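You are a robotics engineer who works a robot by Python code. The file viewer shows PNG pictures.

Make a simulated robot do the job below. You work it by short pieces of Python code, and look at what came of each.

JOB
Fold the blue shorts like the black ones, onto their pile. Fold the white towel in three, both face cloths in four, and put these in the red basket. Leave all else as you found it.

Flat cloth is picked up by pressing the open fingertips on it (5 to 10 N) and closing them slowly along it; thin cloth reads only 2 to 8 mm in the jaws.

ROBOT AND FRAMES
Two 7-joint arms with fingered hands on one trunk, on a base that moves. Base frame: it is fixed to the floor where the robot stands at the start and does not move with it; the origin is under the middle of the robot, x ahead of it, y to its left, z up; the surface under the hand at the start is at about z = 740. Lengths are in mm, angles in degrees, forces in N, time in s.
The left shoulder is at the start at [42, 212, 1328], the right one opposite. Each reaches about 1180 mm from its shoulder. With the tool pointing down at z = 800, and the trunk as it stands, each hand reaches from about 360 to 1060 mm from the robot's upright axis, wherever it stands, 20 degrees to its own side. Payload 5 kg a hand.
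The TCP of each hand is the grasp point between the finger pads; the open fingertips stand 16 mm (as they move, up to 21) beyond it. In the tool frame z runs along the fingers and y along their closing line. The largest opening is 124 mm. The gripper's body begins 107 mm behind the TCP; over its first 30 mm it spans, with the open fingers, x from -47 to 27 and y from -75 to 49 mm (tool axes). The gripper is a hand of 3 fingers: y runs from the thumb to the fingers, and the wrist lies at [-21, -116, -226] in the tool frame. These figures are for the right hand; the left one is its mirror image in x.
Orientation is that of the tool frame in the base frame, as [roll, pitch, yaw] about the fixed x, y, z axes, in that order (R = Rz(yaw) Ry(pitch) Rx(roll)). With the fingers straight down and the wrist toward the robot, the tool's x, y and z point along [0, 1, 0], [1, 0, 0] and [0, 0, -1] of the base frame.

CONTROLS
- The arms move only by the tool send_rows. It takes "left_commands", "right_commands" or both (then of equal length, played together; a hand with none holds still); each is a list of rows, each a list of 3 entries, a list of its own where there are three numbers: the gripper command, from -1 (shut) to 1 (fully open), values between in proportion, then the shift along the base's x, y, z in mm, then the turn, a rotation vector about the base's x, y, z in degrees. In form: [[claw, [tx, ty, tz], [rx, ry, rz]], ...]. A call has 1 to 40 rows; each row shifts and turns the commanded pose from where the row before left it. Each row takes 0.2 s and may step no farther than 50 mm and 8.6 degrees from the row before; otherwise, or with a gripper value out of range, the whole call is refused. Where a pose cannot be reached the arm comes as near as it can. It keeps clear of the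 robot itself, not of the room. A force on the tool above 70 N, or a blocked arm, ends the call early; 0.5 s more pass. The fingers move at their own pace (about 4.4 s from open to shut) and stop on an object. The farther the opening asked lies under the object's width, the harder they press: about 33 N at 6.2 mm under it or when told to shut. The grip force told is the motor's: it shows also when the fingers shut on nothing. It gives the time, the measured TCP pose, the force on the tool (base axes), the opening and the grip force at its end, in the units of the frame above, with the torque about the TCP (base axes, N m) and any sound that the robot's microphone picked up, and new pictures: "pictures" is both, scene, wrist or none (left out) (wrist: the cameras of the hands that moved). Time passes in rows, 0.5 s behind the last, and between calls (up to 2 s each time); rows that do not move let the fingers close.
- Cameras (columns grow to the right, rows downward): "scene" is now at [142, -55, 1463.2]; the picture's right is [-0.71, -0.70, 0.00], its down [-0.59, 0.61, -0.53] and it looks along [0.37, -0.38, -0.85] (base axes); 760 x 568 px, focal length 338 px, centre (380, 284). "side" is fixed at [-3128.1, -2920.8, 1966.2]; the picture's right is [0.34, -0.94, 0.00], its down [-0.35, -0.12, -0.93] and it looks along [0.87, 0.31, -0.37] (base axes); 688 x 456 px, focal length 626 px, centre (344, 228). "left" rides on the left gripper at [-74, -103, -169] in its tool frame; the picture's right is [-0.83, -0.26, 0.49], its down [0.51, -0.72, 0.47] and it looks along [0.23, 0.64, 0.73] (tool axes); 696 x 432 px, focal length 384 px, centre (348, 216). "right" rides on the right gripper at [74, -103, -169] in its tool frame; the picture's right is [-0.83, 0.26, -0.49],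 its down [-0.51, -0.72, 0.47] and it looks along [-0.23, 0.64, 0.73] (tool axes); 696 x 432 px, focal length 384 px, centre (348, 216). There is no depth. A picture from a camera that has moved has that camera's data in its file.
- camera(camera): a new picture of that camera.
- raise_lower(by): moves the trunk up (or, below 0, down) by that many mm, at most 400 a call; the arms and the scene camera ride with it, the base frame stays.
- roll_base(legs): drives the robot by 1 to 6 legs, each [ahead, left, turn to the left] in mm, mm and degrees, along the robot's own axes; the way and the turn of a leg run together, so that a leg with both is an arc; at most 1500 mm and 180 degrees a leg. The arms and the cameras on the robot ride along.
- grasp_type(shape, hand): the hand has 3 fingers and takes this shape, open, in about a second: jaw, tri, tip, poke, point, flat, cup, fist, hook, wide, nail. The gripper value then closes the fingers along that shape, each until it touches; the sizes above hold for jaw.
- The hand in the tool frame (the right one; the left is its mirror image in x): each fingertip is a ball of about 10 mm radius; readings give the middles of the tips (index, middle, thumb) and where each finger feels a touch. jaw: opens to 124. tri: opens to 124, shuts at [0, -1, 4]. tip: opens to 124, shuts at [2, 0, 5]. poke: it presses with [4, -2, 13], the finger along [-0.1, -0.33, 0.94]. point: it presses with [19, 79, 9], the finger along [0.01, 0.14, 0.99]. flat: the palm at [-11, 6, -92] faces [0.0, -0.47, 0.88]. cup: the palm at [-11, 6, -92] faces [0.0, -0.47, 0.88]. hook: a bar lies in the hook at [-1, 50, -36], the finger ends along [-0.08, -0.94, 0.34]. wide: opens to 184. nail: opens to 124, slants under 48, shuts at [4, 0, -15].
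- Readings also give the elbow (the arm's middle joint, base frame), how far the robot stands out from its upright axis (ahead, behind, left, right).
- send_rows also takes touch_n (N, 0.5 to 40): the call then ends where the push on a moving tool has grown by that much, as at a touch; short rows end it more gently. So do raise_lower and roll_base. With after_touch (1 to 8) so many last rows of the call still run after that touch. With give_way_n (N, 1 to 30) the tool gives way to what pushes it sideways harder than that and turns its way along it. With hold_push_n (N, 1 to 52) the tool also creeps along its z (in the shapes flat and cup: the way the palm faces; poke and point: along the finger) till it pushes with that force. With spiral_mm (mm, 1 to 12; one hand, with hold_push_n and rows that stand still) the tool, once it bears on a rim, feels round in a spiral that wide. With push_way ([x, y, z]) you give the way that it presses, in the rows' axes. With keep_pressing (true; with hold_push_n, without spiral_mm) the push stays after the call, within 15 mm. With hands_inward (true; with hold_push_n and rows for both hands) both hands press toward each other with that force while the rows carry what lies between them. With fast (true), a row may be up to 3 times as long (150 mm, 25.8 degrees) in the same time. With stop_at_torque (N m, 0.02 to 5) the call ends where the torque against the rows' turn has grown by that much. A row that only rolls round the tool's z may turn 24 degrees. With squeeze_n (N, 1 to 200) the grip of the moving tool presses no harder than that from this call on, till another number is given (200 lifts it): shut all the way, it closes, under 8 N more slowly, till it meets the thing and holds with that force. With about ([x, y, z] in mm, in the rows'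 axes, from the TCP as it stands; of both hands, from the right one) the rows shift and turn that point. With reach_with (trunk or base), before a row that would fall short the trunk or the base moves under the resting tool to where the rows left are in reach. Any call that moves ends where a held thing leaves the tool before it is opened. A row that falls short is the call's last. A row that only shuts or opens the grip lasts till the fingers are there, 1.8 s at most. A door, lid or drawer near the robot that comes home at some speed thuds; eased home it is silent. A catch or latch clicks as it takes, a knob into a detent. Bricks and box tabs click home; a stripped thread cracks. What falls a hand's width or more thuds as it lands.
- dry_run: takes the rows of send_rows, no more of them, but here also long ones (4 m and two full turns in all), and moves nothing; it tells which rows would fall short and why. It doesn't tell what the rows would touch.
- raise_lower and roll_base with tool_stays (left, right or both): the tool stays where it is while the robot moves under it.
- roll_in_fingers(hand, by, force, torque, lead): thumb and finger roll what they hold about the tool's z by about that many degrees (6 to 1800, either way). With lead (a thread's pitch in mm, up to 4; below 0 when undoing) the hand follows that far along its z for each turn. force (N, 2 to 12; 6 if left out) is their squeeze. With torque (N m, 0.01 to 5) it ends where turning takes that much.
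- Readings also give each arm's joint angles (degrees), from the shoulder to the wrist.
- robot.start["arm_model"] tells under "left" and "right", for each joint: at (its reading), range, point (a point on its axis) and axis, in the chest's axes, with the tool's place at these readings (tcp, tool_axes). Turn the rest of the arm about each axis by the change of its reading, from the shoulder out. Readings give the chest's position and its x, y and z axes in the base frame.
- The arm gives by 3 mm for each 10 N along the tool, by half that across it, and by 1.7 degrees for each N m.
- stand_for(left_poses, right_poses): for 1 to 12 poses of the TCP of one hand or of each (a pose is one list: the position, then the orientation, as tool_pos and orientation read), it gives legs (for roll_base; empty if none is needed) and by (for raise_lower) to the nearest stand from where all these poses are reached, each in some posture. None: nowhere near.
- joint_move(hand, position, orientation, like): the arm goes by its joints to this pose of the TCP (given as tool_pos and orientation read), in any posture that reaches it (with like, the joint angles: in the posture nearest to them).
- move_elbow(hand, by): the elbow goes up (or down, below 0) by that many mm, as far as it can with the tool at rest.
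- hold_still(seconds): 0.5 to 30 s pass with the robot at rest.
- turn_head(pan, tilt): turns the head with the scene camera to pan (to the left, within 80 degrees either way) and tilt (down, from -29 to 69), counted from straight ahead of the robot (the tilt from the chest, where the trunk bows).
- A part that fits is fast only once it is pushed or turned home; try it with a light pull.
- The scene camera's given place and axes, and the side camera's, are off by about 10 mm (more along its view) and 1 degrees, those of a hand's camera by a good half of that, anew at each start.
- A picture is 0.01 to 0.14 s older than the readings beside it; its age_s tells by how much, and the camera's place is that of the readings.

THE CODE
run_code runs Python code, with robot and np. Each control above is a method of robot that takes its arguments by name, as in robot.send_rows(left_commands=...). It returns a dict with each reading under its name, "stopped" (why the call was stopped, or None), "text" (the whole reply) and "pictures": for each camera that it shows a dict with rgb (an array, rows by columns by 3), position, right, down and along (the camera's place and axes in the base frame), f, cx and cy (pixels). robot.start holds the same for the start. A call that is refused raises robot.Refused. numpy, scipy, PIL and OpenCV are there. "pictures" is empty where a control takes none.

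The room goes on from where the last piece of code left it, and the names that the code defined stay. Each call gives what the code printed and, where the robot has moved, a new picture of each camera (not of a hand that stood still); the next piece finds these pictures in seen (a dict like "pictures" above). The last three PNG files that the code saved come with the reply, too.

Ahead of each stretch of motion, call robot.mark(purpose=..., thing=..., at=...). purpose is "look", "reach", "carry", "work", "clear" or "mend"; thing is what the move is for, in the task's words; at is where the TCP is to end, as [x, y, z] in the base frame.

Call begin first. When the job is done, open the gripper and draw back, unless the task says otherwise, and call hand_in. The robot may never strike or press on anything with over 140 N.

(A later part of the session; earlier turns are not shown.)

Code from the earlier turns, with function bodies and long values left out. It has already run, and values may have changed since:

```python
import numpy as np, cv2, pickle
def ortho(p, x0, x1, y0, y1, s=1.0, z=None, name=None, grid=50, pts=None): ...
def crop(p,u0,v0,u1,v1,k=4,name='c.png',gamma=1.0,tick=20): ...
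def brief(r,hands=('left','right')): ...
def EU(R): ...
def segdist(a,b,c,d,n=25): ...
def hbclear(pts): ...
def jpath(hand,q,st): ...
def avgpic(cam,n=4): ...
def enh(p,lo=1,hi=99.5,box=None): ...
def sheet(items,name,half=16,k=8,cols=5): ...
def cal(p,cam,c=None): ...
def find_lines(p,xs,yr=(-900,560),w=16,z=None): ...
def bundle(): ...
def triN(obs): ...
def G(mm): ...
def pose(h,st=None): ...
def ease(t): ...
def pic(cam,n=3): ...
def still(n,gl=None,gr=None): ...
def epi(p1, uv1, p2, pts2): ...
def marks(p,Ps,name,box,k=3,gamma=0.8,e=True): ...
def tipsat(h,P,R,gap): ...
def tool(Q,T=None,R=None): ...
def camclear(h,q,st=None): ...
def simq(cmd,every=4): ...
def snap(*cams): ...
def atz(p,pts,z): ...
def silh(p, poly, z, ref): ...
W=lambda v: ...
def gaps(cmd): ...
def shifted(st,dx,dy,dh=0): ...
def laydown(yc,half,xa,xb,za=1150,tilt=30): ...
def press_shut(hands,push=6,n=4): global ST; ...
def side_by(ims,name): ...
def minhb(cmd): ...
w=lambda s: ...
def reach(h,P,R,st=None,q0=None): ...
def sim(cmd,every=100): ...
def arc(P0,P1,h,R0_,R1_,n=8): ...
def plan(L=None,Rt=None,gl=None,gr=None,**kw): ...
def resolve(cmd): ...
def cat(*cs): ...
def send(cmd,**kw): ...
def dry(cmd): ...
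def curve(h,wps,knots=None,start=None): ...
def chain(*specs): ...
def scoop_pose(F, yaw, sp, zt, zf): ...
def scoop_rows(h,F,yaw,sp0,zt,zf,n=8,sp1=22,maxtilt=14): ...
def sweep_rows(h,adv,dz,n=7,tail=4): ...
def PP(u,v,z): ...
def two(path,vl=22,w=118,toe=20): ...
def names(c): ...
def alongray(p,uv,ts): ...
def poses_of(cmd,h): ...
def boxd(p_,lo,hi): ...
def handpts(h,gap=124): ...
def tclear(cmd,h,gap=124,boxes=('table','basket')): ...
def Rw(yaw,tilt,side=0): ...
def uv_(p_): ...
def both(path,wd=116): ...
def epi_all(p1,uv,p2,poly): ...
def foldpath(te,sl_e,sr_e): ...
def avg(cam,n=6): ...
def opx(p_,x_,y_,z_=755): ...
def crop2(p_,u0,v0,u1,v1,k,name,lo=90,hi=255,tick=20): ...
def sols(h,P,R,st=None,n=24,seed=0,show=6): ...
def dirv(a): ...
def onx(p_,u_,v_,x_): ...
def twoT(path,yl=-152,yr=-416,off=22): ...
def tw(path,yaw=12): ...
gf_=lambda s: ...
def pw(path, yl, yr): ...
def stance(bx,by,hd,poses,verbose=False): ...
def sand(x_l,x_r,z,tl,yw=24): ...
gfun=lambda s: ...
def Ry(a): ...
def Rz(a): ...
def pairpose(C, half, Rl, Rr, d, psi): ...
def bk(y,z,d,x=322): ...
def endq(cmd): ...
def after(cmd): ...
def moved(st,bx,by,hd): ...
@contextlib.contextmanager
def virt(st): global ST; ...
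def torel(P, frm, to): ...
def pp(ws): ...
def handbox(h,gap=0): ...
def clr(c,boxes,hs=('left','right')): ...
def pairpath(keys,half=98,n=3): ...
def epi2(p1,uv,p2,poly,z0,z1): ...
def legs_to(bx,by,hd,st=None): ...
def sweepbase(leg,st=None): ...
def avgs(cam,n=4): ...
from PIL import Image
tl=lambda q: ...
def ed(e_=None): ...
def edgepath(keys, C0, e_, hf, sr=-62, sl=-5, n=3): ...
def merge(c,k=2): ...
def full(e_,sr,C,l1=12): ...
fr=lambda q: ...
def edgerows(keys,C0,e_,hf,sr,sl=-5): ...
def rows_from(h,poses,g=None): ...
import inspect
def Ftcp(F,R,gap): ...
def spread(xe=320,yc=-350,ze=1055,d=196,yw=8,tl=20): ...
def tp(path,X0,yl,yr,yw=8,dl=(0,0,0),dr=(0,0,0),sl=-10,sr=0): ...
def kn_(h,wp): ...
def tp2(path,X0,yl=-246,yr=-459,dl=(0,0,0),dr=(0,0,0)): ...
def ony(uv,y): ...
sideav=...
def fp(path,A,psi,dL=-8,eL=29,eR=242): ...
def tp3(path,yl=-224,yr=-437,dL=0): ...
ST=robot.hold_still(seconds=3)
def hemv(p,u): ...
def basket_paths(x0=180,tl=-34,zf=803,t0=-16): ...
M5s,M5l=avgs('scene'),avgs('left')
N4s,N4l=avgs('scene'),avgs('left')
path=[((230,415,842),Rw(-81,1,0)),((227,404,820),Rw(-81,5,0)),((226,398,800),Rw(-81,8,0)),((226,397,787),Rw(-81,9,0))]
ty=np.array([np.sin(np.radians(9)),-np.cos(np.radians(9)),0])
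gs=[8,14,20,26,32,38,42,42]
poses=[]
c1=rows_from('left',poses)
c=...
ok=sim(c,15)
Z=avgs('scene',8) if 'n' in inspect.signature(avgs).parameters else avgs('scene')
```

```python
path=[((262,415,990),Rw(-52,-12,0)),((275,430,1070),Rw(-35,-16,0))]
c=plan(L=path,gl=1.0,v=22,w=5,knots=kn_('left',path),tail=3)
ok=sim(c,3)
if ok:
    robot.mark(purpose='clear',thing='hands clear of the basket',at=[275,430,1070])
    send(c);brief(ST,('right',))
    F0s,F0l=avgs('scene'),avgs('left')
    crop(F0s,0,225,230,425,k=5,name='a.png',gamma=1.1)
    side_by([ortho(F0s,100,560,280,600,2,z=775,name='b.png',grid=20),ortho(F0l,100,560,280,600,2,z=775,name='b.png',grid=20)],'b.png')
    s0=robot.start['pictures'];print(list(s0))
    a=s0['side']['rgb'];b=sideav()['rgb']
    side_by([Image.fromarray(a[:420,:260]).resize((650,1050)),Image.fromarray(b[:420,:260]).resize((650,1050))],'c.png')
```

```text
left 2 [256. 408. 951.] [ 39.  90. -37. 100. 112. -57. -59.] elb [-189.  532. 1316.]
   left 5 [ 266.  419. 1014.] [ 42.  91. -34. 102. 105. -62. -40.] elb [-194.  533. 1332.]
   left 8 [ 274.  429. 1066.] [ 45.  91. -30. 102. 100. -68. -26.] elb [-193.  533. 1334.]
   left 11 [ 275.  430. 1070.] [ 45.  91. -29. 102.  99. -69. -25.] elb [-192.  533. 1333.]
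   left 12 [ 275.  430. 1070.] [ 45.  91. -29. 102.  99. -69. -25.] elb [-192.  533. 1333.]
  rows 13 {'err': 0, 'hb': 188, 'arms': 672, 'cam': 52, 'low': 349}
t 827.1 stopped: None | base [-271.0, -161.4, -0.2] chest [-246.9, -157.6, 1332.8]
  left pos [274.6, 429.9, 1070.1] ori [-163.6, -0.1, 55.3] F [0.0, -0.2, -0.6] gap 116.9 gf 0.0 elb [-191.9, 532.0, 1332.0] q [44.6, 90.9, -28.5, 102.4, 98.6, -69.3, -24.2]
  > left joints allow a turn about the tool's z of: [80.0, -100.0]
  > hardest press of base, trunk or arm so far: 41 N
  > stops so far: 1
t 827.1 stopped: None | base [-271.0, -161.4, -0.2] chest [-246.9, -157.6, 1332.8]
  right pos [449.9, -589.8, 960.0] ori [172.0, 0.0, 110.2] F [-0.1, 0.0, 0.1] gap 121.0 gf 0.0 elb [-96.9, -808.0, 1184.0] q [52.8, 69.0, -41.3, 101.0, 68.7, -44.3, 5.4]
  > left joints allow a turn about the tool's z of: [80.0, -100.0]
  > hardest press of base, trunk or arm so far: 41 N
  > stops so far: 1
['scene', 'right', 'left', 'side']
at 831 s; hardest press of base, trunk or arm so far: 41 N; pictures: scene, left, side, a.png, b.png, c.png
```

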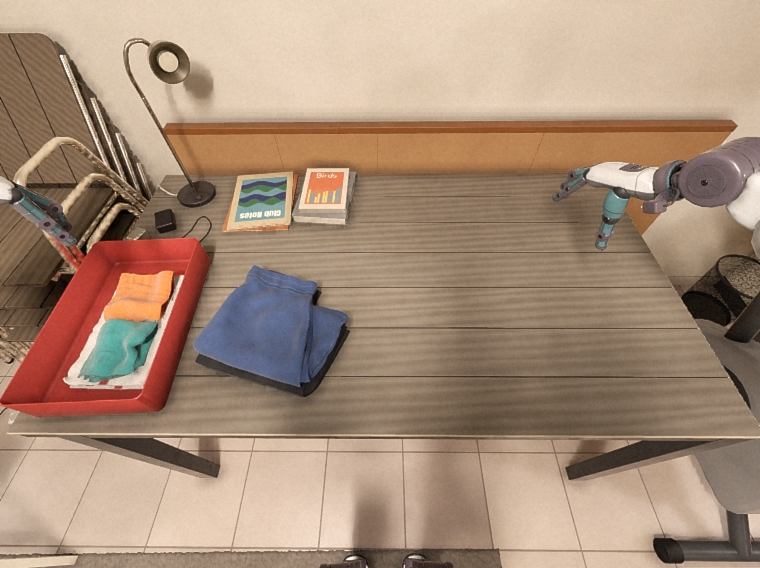

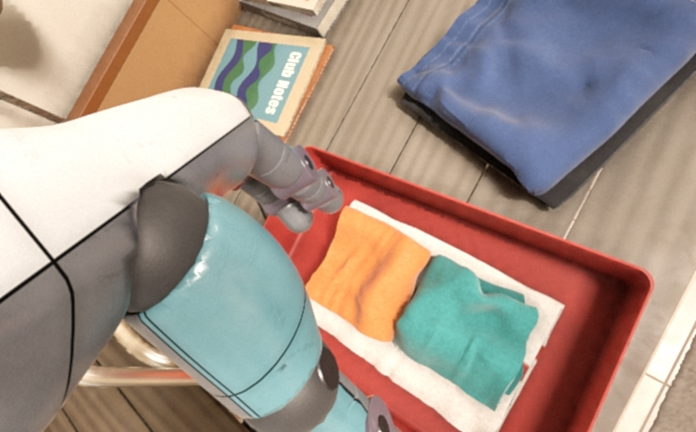

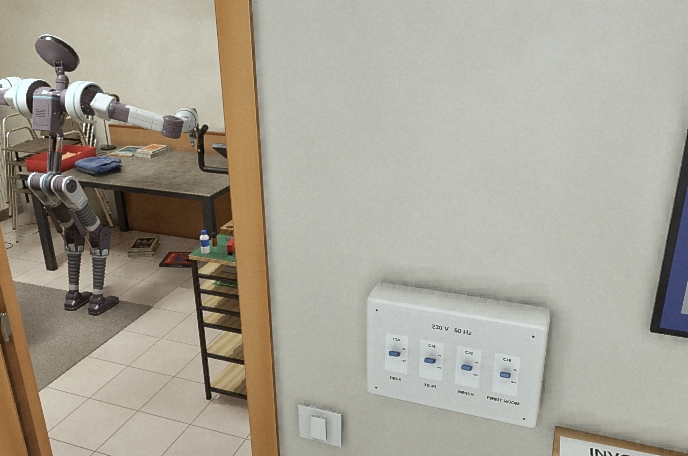

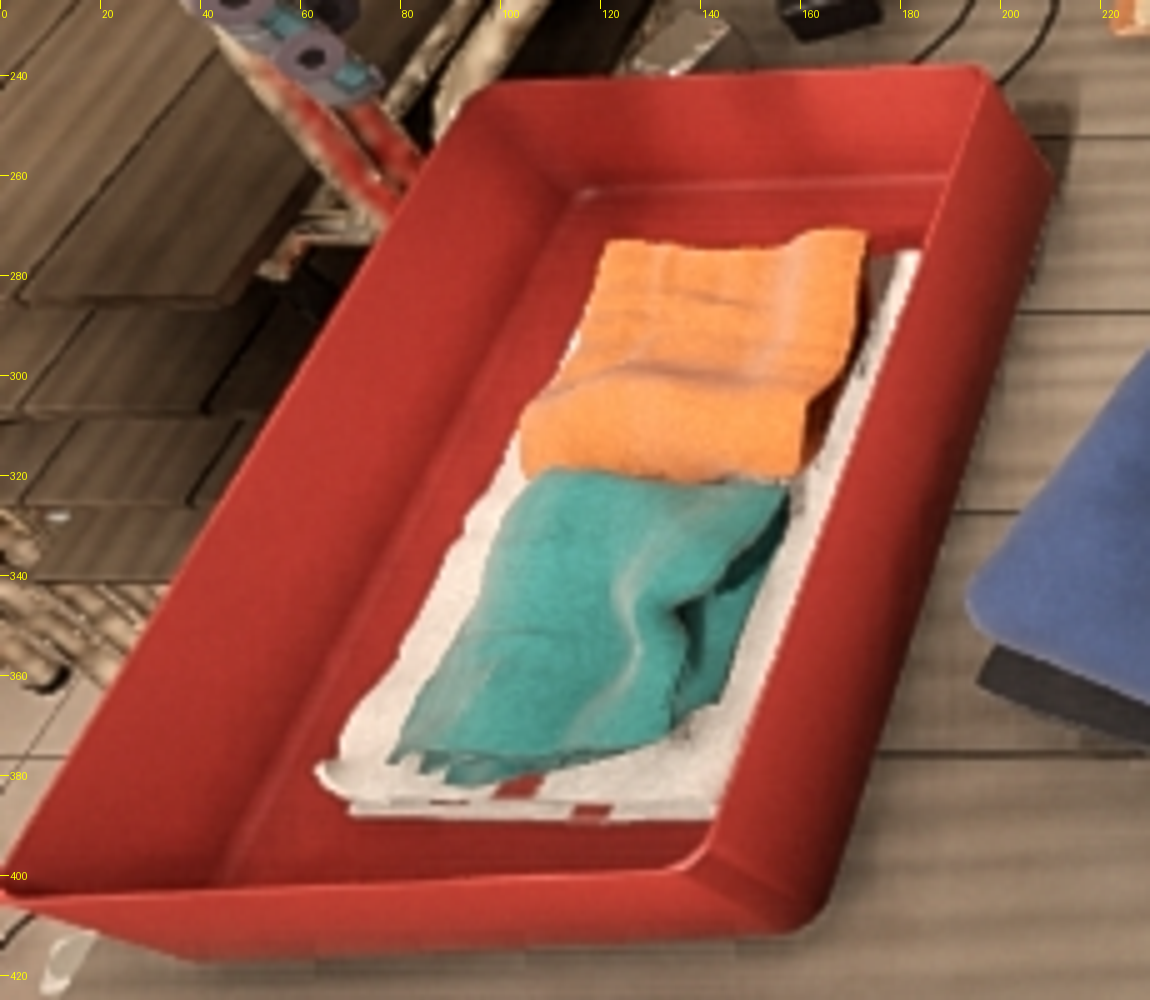

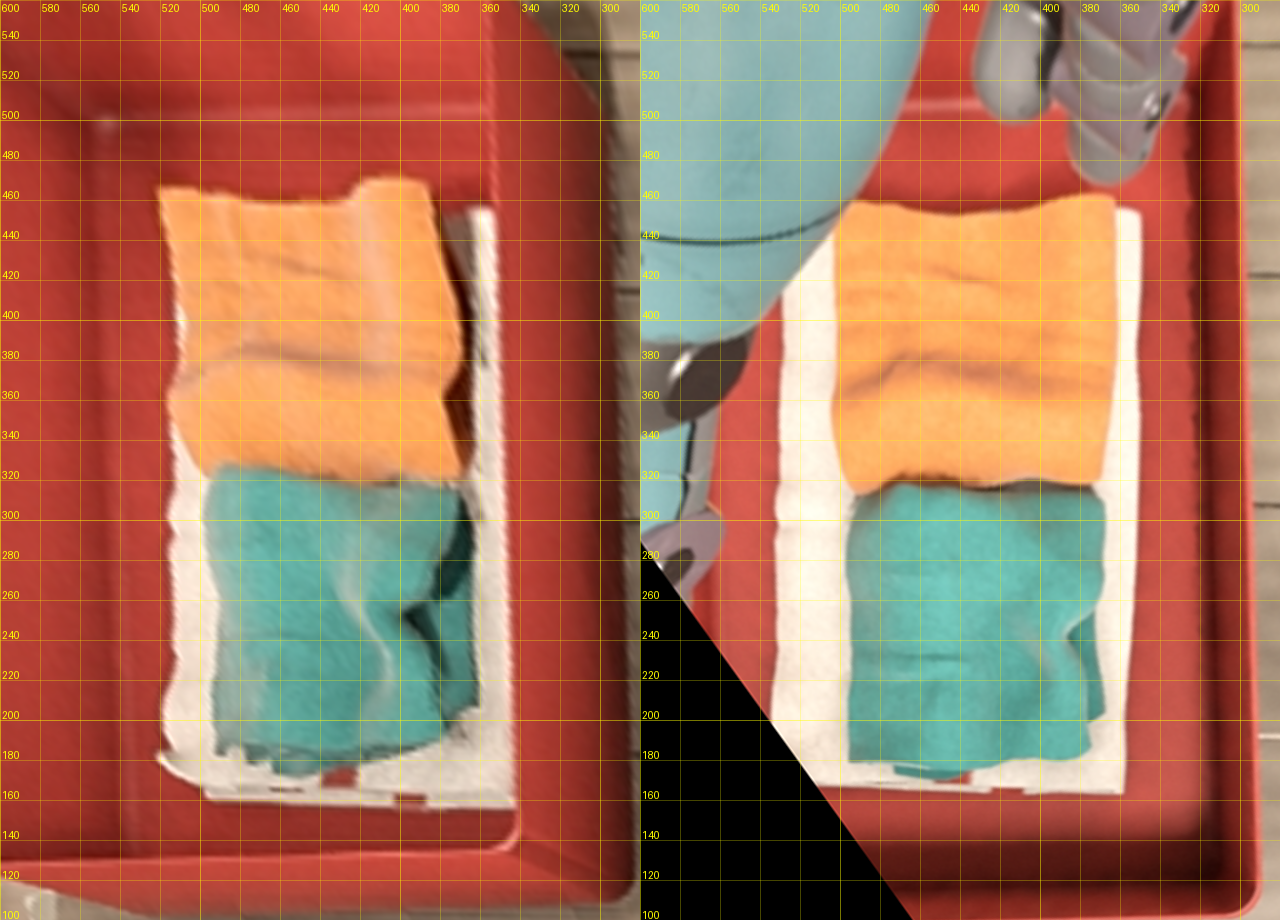

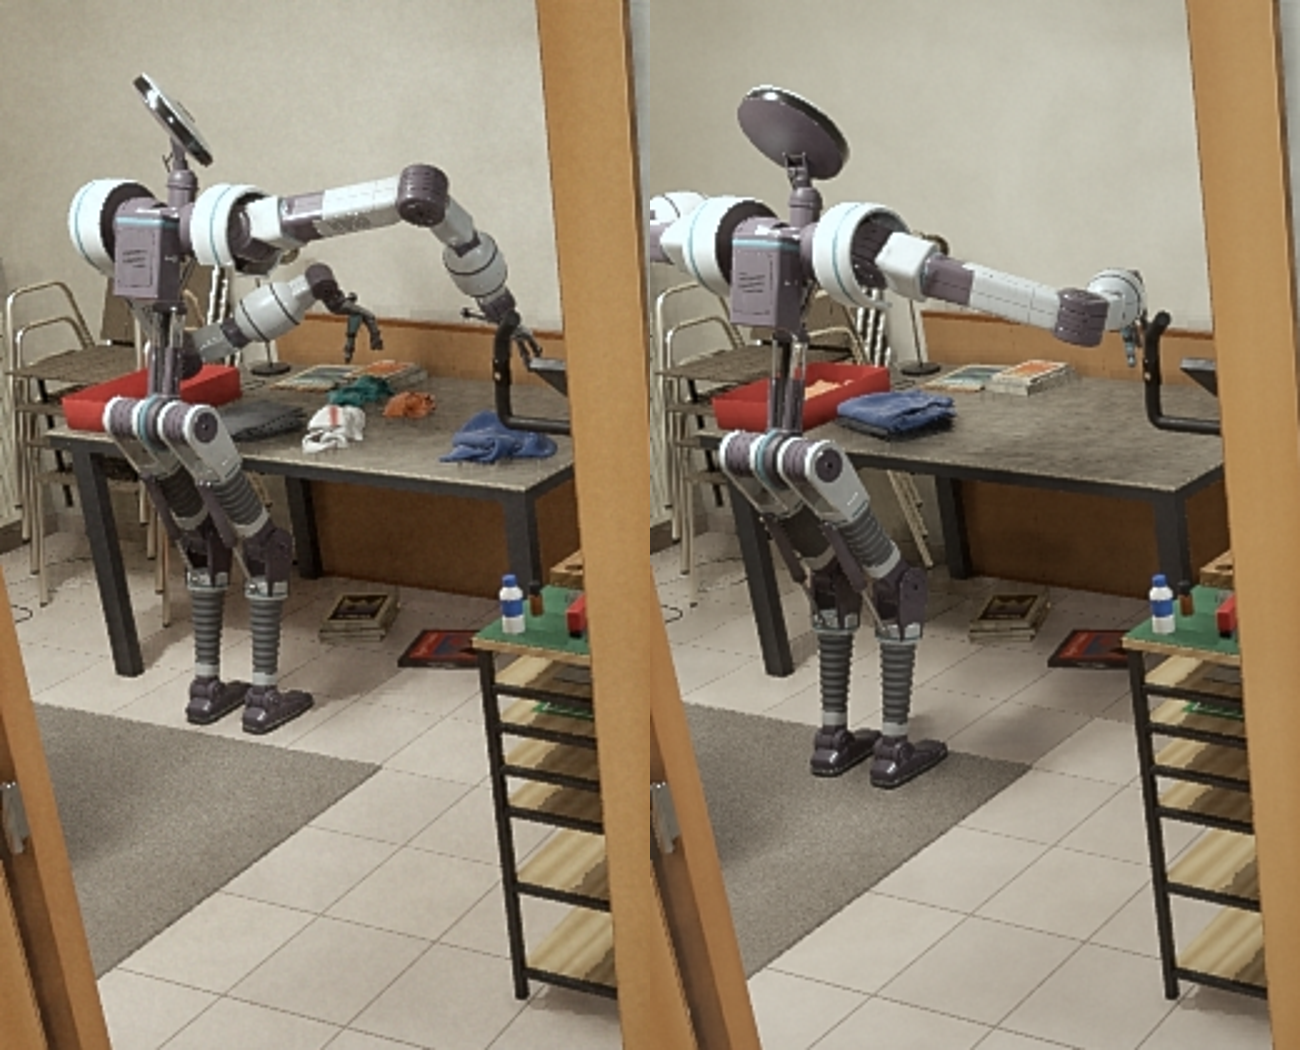

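```python
from PIL import Image
for c in ("scene","side"):
    r = robot.camera(camera=c)
    im = Image.fromarray(np.asarray(r["pictures"][c]["rgb"]).astype(np.uint8))
    im = im.resize((im.width*2, im.height*2), Image.LANCZOS)
    im.save(f"final_{c}.png")
print(r["text"][:1500])
```

```text
taken
at 834 s; hardest press of base, trunk or arm so far: 41 N; pictures: final_scene.png, final_side.png
```

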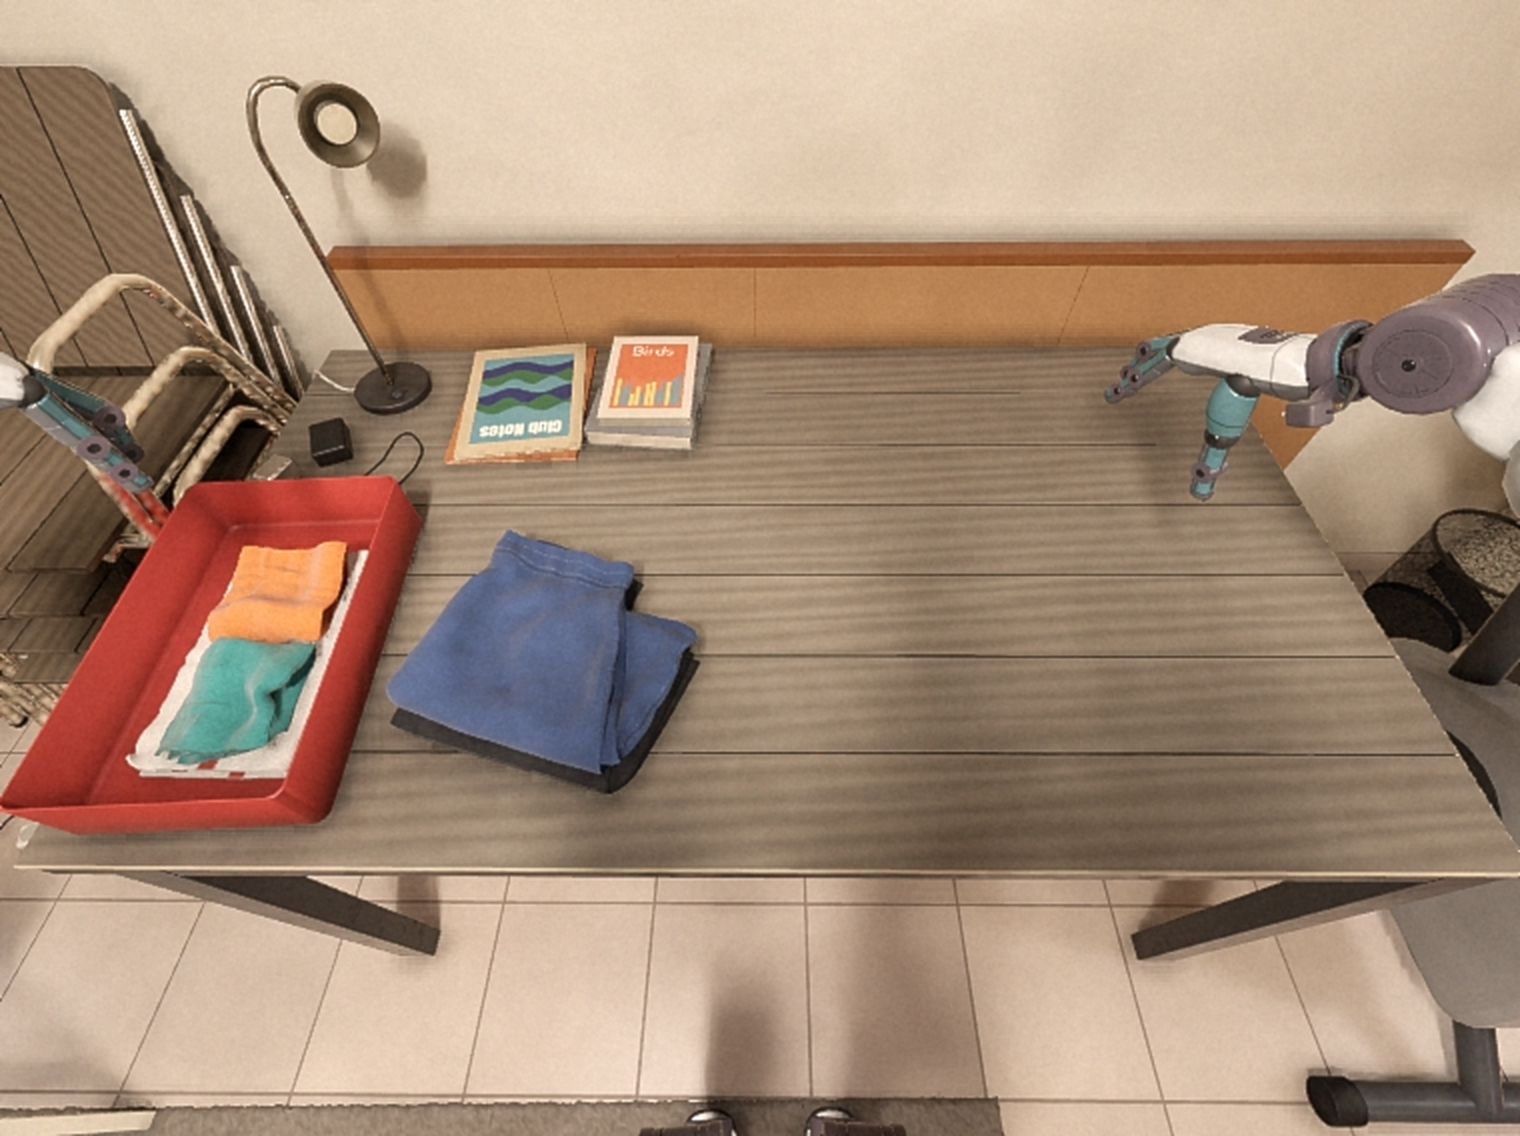

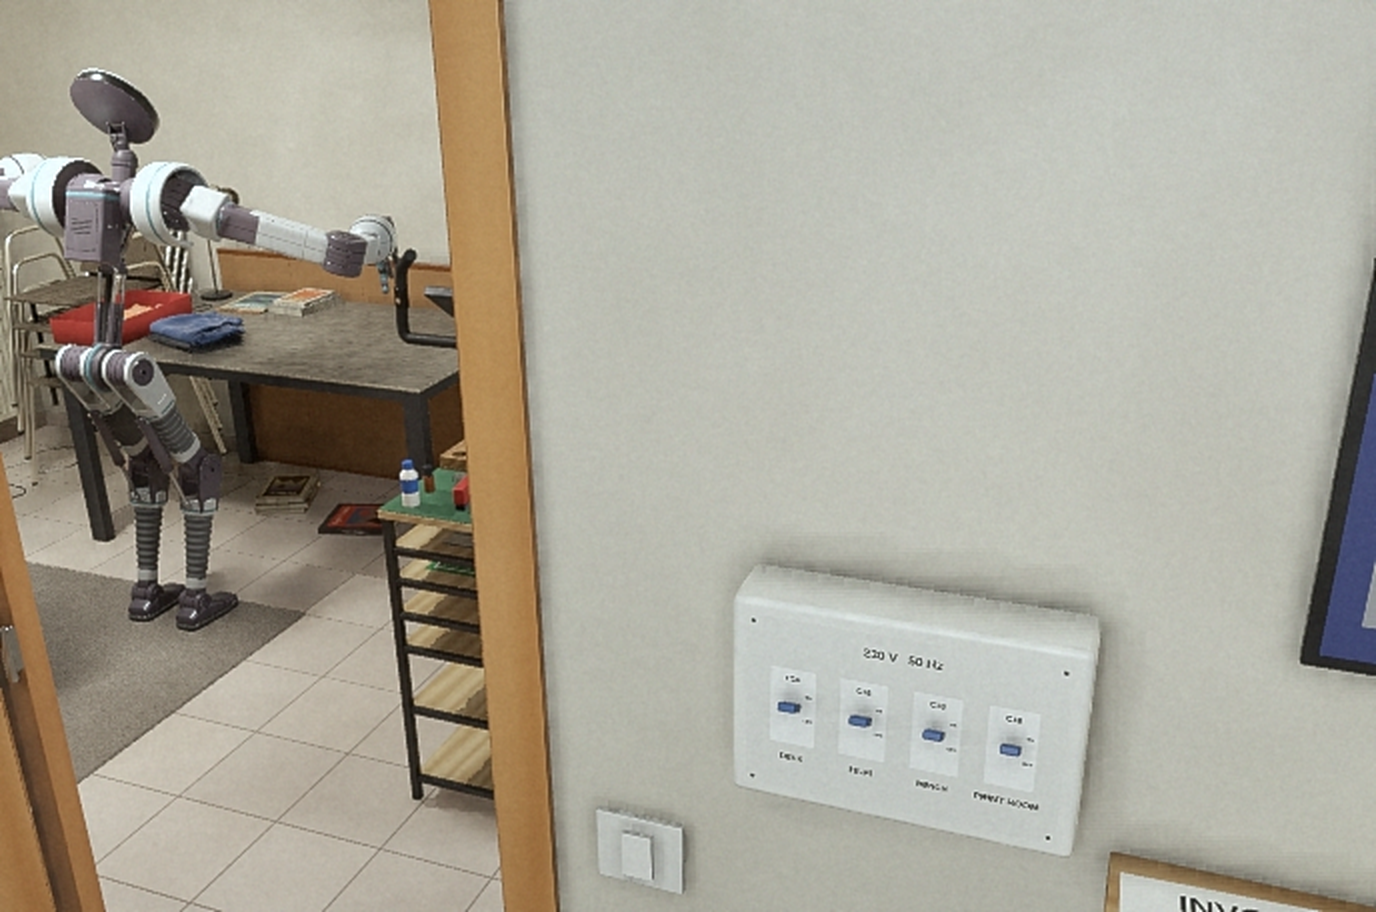

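Request:
hand_in()

```text
Handed in.
```

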